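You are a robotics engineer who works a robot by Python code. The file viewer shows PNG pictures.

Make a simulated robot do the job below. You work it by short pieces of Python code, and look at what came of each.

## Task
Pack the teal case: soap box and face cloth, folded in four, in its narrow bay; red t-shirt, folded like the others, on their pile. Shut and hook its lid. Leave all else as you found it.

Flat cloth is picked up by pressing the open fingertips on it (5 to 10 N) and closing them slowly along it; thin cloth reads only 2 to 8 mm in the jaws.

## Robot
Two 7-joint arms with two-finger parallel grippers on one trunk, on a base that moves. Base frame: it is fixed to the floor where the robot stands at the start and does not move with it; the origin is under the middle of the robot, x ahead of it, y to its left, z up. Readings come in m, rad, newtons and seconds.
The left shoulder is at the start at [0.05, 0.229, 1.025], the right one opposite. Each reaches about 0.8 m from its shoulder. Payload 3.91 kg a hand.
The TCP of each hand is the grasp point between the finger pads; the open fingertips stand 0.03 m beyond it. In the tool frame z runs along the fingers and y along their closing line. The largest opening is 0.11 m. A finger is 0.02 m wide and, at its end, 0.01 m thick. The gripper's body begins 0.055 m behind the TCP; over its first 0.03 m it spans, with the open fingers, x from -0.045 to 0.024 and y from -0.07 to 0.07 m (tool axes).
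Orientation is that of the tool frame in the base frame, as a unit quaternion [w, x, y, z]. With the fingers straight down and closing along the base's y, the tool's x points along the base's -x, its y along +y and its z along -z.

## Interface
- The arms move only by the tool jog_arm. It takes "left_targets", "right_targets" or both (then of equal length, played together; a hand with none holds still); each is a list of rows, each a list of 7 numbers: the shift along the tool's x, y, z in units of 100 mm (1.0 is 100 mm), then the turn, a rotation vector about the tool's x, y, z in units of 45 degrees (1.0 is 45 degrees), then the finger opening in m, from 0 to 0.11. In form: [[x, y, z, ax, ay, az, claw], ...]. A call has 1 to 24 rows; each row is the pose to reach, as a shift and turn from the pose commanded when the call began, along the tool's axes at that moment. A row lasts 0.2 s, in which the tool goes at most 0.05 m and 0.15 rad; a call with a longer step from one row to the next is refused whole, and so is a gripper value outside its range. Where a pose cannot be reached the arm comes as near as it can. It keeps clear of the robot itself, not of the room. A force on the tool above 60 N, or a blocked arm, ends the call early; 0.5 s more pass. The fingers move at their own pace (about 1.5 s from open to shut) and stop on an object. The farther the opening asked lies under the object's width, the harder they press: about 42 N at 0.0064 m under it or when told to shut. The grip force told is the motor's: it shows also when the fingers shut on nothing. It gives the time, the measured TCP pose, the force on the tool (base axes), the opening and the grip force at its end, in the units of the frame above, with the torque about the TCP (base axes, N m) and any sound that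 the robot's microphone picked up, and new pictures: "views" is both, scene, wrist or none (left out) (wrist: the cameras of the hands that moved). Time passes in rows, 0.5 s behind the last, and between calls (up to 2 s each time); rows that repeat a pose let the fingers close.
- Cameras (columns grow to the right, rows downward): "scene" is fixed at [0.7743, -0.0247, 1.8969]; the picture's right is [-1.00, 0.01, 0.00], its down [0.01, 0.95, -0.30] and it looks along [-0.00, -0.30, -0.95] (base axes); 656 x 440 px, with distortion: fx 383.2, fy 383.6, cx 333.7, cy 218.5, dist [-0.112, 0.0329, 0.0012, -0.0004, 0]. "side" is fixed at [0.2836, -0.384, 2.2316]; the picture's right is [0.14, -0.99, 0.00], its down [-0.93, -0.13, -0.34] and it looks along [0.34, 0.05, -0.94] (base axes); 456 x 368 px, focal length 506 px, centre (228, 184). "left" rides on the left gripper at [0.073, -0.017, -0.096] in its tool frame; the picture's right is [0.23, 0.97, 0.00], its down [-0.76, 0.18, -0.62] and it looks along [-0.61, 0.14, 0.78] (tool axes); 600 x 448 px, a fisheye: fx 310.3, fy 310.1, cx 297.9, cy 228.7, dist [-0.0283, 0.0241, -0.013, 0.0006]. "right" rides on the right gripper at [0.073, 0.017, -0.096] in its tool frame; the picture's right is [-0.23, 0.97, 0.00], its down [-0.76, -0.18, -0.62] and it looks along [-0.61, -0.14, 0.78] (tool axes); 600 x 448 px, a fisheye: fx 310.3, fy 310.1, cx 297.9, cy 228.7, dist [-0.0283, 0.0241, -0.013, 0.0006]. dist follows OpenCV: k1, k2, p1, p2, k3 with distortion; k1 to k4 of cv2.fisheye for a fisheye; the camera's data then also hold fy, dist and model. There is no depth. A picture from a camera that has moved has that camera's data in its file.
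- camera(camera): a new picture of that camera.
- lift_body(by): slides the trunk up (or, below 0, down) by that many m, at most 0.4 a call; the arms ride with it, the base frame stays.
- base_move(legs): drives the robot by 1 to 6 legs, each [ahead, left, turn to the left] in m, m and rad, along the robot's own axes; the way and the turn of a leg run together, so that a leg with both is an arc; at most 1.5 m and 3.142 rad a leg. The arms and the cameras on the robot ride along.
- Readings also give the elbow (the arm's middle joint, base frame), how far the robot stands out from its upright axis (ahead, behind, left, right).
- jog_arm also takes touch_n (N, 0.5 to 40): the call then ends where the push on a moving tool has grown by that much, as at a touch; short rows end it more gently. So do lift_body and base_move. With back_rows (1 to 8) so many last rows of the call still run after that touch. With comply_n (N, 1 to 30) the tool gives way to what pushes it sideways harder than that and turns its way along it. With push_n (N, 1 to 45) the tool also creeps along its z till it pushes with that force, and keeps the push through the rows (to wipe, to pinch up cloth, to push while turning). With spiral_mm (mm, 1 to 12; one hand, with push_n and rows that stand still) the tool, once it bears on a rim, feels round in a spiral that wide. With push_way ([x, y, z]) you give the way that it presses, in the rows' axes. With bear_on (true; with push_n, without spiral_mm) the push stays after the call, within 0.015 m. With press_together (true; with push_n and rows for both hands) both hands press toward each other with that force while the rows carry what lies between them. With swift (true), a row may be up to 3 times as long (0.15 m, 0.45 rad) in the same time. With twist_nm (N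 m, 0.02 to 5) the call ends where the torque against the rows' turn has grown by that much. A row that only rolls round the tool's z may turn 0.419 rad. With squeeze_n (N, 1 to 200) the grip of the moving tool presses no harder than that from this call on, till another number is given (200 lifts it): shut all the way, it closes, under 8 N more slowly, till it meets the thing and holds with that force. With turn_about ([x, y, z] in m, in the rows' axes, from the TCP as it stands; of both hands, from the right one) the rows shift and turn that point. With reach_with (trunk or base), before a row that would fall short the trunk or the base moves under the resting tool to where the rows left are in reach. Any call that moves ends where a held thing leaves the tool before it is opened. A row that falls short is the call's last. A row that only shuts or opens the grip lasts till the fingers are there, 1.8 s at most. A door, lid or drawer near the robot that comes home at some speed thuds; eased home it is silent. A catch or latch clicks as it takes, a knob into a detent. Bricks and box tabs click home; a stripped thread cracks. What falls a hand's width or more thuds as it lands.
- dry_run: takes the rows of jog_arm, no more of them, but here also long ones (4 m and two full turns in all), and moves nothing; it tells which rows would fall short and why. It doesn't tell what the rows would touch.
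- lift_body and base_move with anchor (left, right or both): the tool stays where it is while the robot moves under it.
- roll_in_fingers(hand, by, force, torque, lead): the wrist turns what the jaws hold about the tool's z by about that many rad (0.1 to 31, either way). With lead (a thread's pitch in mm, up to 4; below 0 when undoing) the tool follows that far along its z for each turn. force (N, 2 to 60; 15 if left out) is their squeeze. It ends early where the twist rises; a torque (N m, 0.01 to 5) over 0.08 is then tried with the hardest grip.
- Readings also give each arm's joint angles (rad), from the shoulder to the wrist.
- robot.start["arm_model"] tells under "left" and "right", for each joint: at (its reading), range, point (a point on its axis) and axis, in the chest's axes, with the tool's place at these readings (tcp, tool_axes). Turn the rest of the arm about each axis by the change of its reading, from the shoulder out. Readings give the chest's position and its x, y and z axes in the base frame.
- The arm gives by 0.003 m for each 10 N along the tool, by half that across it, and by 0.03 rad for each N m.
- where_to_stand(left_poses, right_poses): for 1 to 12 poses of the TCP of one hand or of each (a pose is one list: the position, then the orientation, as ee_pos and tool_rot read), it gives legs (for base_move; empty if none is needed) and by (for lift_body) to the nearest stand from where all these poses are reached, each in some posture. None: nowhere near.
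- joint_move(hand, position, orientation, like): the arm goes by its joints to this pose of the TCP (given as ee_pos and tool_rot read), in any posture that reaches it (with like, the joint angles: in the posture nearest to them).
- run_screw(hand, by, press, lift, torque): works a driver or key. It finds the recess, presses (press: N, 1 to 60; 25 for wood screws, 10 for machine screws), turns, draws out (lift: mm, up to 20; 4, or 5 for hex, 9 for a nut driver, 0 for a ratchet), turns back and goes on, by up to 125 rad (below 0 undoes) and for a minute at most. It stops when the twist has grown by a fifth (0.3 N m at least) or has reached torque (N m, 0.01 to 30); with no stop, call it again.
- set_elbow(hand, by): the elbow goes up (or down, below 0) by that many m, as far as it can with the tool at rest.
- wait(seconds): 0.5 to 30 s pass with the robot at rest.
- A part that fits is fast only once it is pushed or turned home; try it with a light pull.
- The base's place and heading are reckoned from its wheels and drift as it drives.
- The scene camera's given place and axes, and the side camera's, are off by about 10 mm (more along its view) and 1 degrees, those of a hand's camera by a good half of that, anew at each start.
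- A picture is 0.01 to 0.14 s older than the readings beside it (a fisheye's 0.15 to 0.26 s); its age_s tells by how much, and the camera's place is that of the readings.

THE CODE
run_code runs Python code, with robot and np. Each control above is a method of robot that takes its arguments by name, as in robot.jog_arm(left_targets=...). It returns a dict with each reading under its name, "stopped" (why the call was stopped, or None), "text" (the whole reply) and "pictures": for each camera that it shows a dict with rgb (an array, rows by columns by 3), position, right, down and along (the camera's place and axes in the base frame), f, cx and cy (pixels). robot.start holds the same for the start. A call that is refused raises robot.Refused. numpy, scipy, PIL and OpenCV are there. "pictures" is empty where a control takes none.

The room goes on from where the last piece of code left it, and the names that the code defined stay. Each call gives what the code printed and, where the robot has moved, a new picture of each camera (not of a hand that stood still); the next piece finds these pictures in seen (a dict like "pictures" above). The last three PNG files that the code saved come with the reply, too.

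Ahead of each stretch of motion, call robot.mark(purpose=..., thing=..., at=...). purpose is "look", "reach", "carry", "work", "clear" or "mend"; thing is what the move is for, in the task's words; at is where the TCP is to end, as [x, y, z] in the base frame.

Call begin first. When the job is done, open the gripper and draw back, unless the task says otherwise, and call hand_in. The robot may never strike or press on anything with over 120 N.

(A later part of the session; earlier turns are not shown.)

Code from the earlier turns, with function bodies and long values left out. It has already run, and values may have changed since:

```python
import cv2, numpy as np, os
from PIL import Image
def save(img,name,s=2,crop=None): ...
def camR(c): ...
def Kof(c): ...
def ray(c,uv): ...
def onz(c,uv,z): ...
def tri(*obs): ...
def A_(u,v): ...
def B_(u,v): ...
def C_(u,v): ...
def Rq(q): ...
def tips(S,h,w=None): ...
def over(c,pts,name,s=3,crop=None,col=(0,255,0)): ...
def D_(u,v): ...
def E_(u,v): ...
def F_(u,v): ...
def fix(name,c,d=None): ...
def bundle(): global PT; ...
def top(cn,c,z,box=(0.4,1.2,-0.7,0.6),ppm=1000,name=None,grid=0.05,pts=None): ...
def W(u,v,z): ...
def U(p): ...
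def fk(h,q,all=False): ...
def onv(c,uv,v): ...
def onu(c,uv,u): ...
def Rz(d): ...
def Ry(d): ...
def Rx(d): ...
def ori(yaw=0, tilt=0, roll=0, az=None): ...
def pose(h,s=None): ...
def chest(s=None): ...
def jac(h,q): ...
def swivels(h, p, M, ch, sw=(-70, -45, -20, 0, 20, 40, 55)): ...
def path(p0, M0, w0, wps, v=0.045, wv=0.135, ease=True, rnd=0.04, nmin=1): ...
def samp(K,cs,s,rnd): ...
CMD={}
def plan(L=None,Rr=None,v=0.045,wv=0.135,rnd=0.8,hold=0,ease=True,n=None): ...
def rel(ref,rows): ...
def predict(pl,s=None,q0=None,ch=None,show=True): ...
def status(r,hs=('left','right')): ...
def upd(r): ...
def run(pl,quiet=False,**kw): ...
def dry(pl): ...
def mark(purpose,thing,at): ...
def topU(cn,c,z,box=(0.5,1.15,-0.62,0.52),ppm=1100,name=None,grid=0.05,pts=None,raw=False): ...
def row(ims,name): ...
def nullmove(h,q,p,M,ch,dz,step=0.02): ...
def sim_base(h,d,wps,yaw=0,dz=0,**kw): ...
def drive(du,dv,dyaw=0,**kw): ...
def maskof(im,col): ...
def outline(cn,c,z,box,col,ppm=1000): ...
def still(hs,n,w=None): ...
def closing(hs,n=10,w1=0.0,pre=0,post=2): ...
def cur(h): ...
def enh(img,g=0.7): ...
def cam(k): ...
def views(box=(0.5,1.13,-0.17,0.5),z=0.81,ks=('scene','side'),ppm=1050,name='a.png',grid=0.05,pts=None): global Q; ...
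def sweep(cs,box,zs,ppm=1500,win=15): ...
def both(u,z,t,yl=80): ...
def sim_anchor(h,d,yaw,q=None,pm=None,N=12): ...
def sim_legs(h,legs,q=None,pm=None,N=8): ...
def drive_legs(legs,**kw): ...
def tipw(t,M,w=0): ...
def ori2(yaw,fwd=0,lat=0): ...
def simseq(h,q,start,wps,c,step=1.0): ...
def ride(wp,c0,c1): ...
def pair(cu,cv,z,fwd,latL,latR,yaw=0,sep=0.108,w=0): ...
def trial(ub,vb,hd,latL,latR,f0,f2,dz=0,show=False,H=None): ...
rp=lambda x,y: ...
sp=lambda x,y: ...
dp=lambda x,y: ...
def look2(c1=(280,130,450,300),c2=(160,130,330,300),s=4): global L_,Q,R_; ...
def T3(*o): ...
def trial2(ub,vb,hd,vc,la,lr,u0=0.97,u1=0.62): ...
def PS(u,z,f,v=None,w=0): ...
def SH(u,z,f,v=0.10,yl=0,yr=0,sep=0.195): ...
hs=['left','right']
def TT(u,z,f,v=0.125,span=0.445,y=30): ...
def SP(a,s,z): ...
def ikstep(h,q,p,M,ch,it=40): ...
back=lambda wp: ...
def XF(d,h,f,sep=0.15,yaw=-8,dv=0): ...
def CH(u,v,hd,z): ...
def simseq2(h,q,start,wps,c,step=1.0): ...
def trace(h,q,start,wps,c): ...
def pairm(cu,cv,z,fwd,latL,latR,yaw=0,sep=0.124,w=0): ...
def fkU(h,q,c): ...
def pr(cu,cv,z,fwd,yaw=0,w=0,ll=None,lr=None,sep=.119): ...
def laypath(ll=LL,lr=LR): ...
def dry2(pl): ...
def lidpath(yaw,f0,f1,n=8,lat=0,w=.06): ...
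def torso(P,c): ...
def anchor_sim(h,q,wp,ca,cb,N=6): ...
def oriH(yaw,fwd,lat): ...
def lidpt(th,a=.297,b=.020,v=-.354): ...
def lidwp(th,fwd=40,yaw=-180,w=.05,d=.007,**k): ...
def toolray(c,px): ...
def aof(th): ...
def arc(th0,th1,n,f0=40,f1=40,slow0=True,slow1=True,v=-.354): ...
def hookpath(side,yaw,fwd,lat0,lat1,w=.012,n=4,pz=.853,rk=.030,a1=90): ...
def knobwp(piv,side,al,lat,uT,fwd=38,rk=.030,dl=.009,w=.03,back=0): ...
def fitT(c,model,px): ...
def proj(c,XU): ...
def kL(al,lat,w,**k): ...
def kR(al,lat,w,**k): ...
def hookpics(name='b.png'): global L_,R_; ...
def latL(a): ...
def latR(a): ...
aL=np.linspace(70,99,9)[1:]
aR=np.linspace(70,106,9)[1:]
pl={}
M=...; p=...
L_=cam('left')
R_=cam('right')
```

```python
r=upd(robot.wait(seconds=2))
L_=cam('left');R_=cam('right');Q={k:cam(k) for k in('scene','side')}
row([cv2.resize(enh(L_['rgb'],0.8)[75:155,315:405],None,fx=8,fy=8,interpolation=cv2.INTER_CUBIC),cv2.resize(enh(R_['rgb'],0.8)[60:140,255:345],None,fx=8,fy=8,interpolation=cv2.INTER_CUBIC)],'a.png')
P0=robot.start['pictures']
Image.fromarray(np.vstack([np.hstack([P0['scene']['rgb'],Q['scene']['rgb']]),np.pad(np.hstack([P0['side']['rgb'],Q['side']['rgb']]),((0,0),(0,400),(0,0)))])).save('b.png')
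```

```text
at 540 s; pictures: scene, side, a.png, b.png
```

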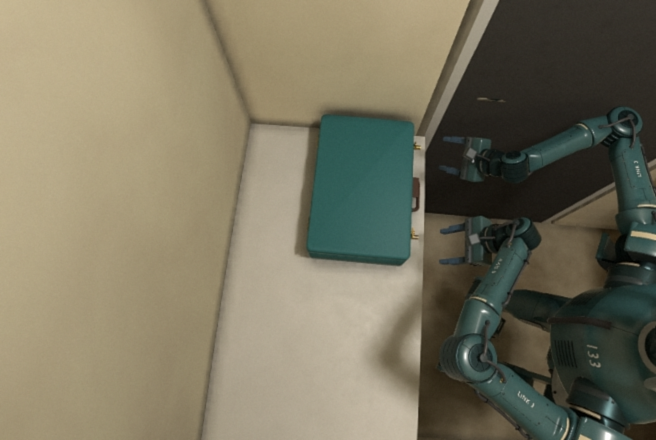

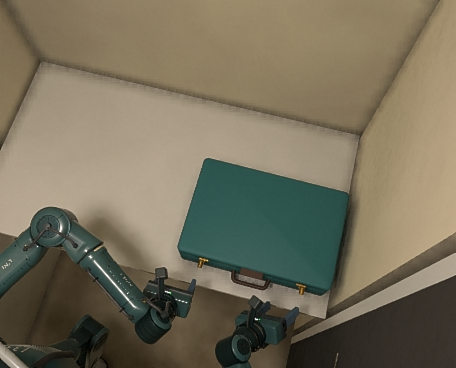

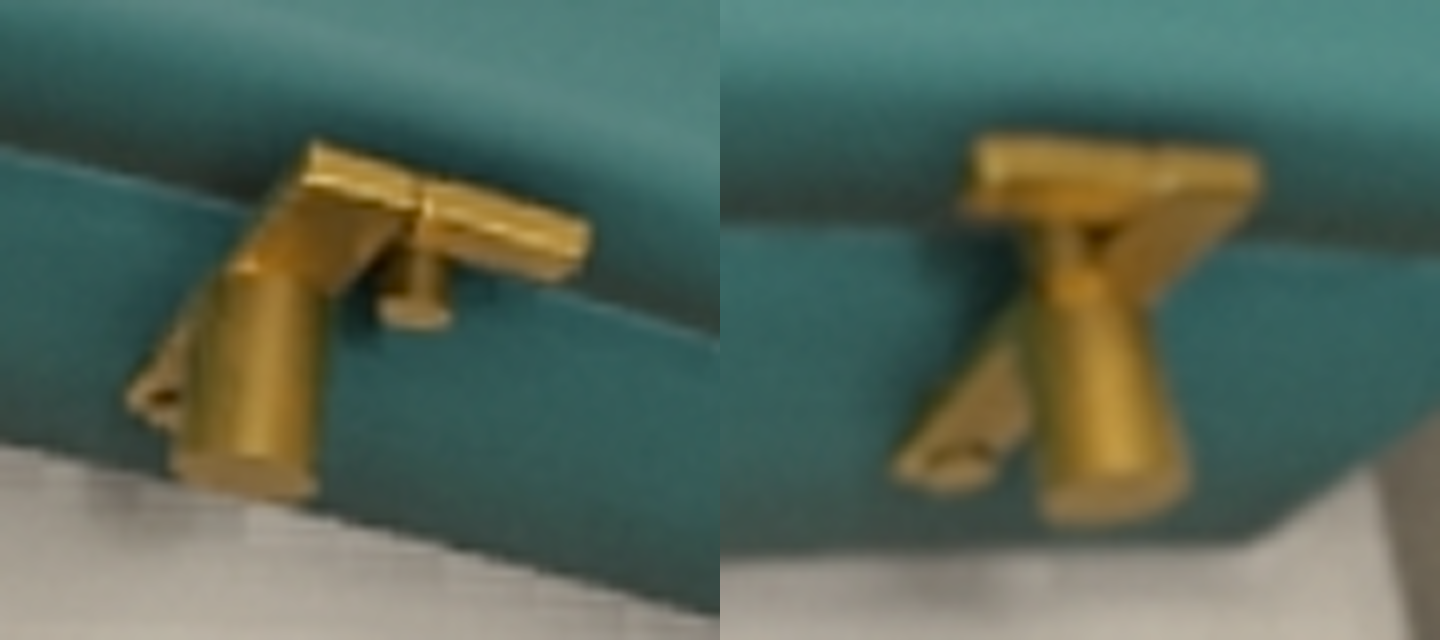

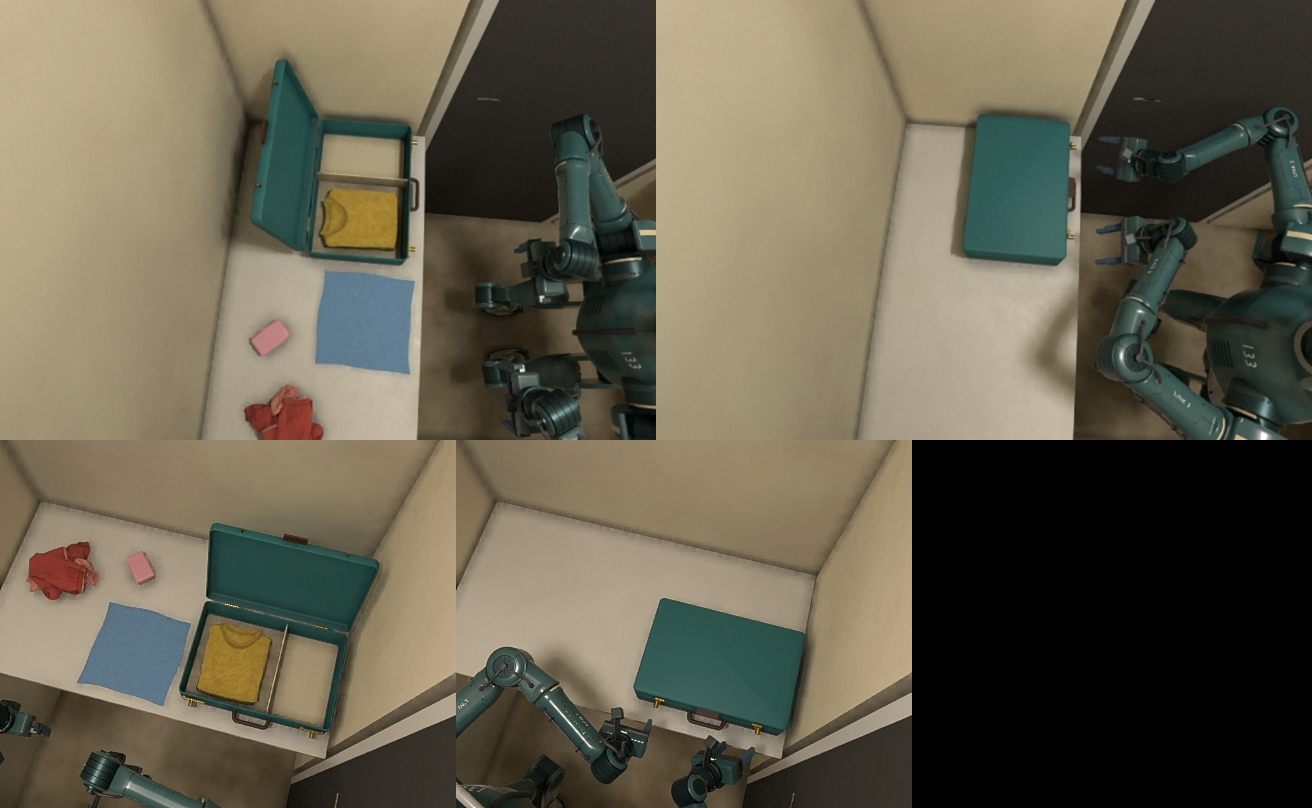

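Request:
hand_in()

```text
Handed in.
```

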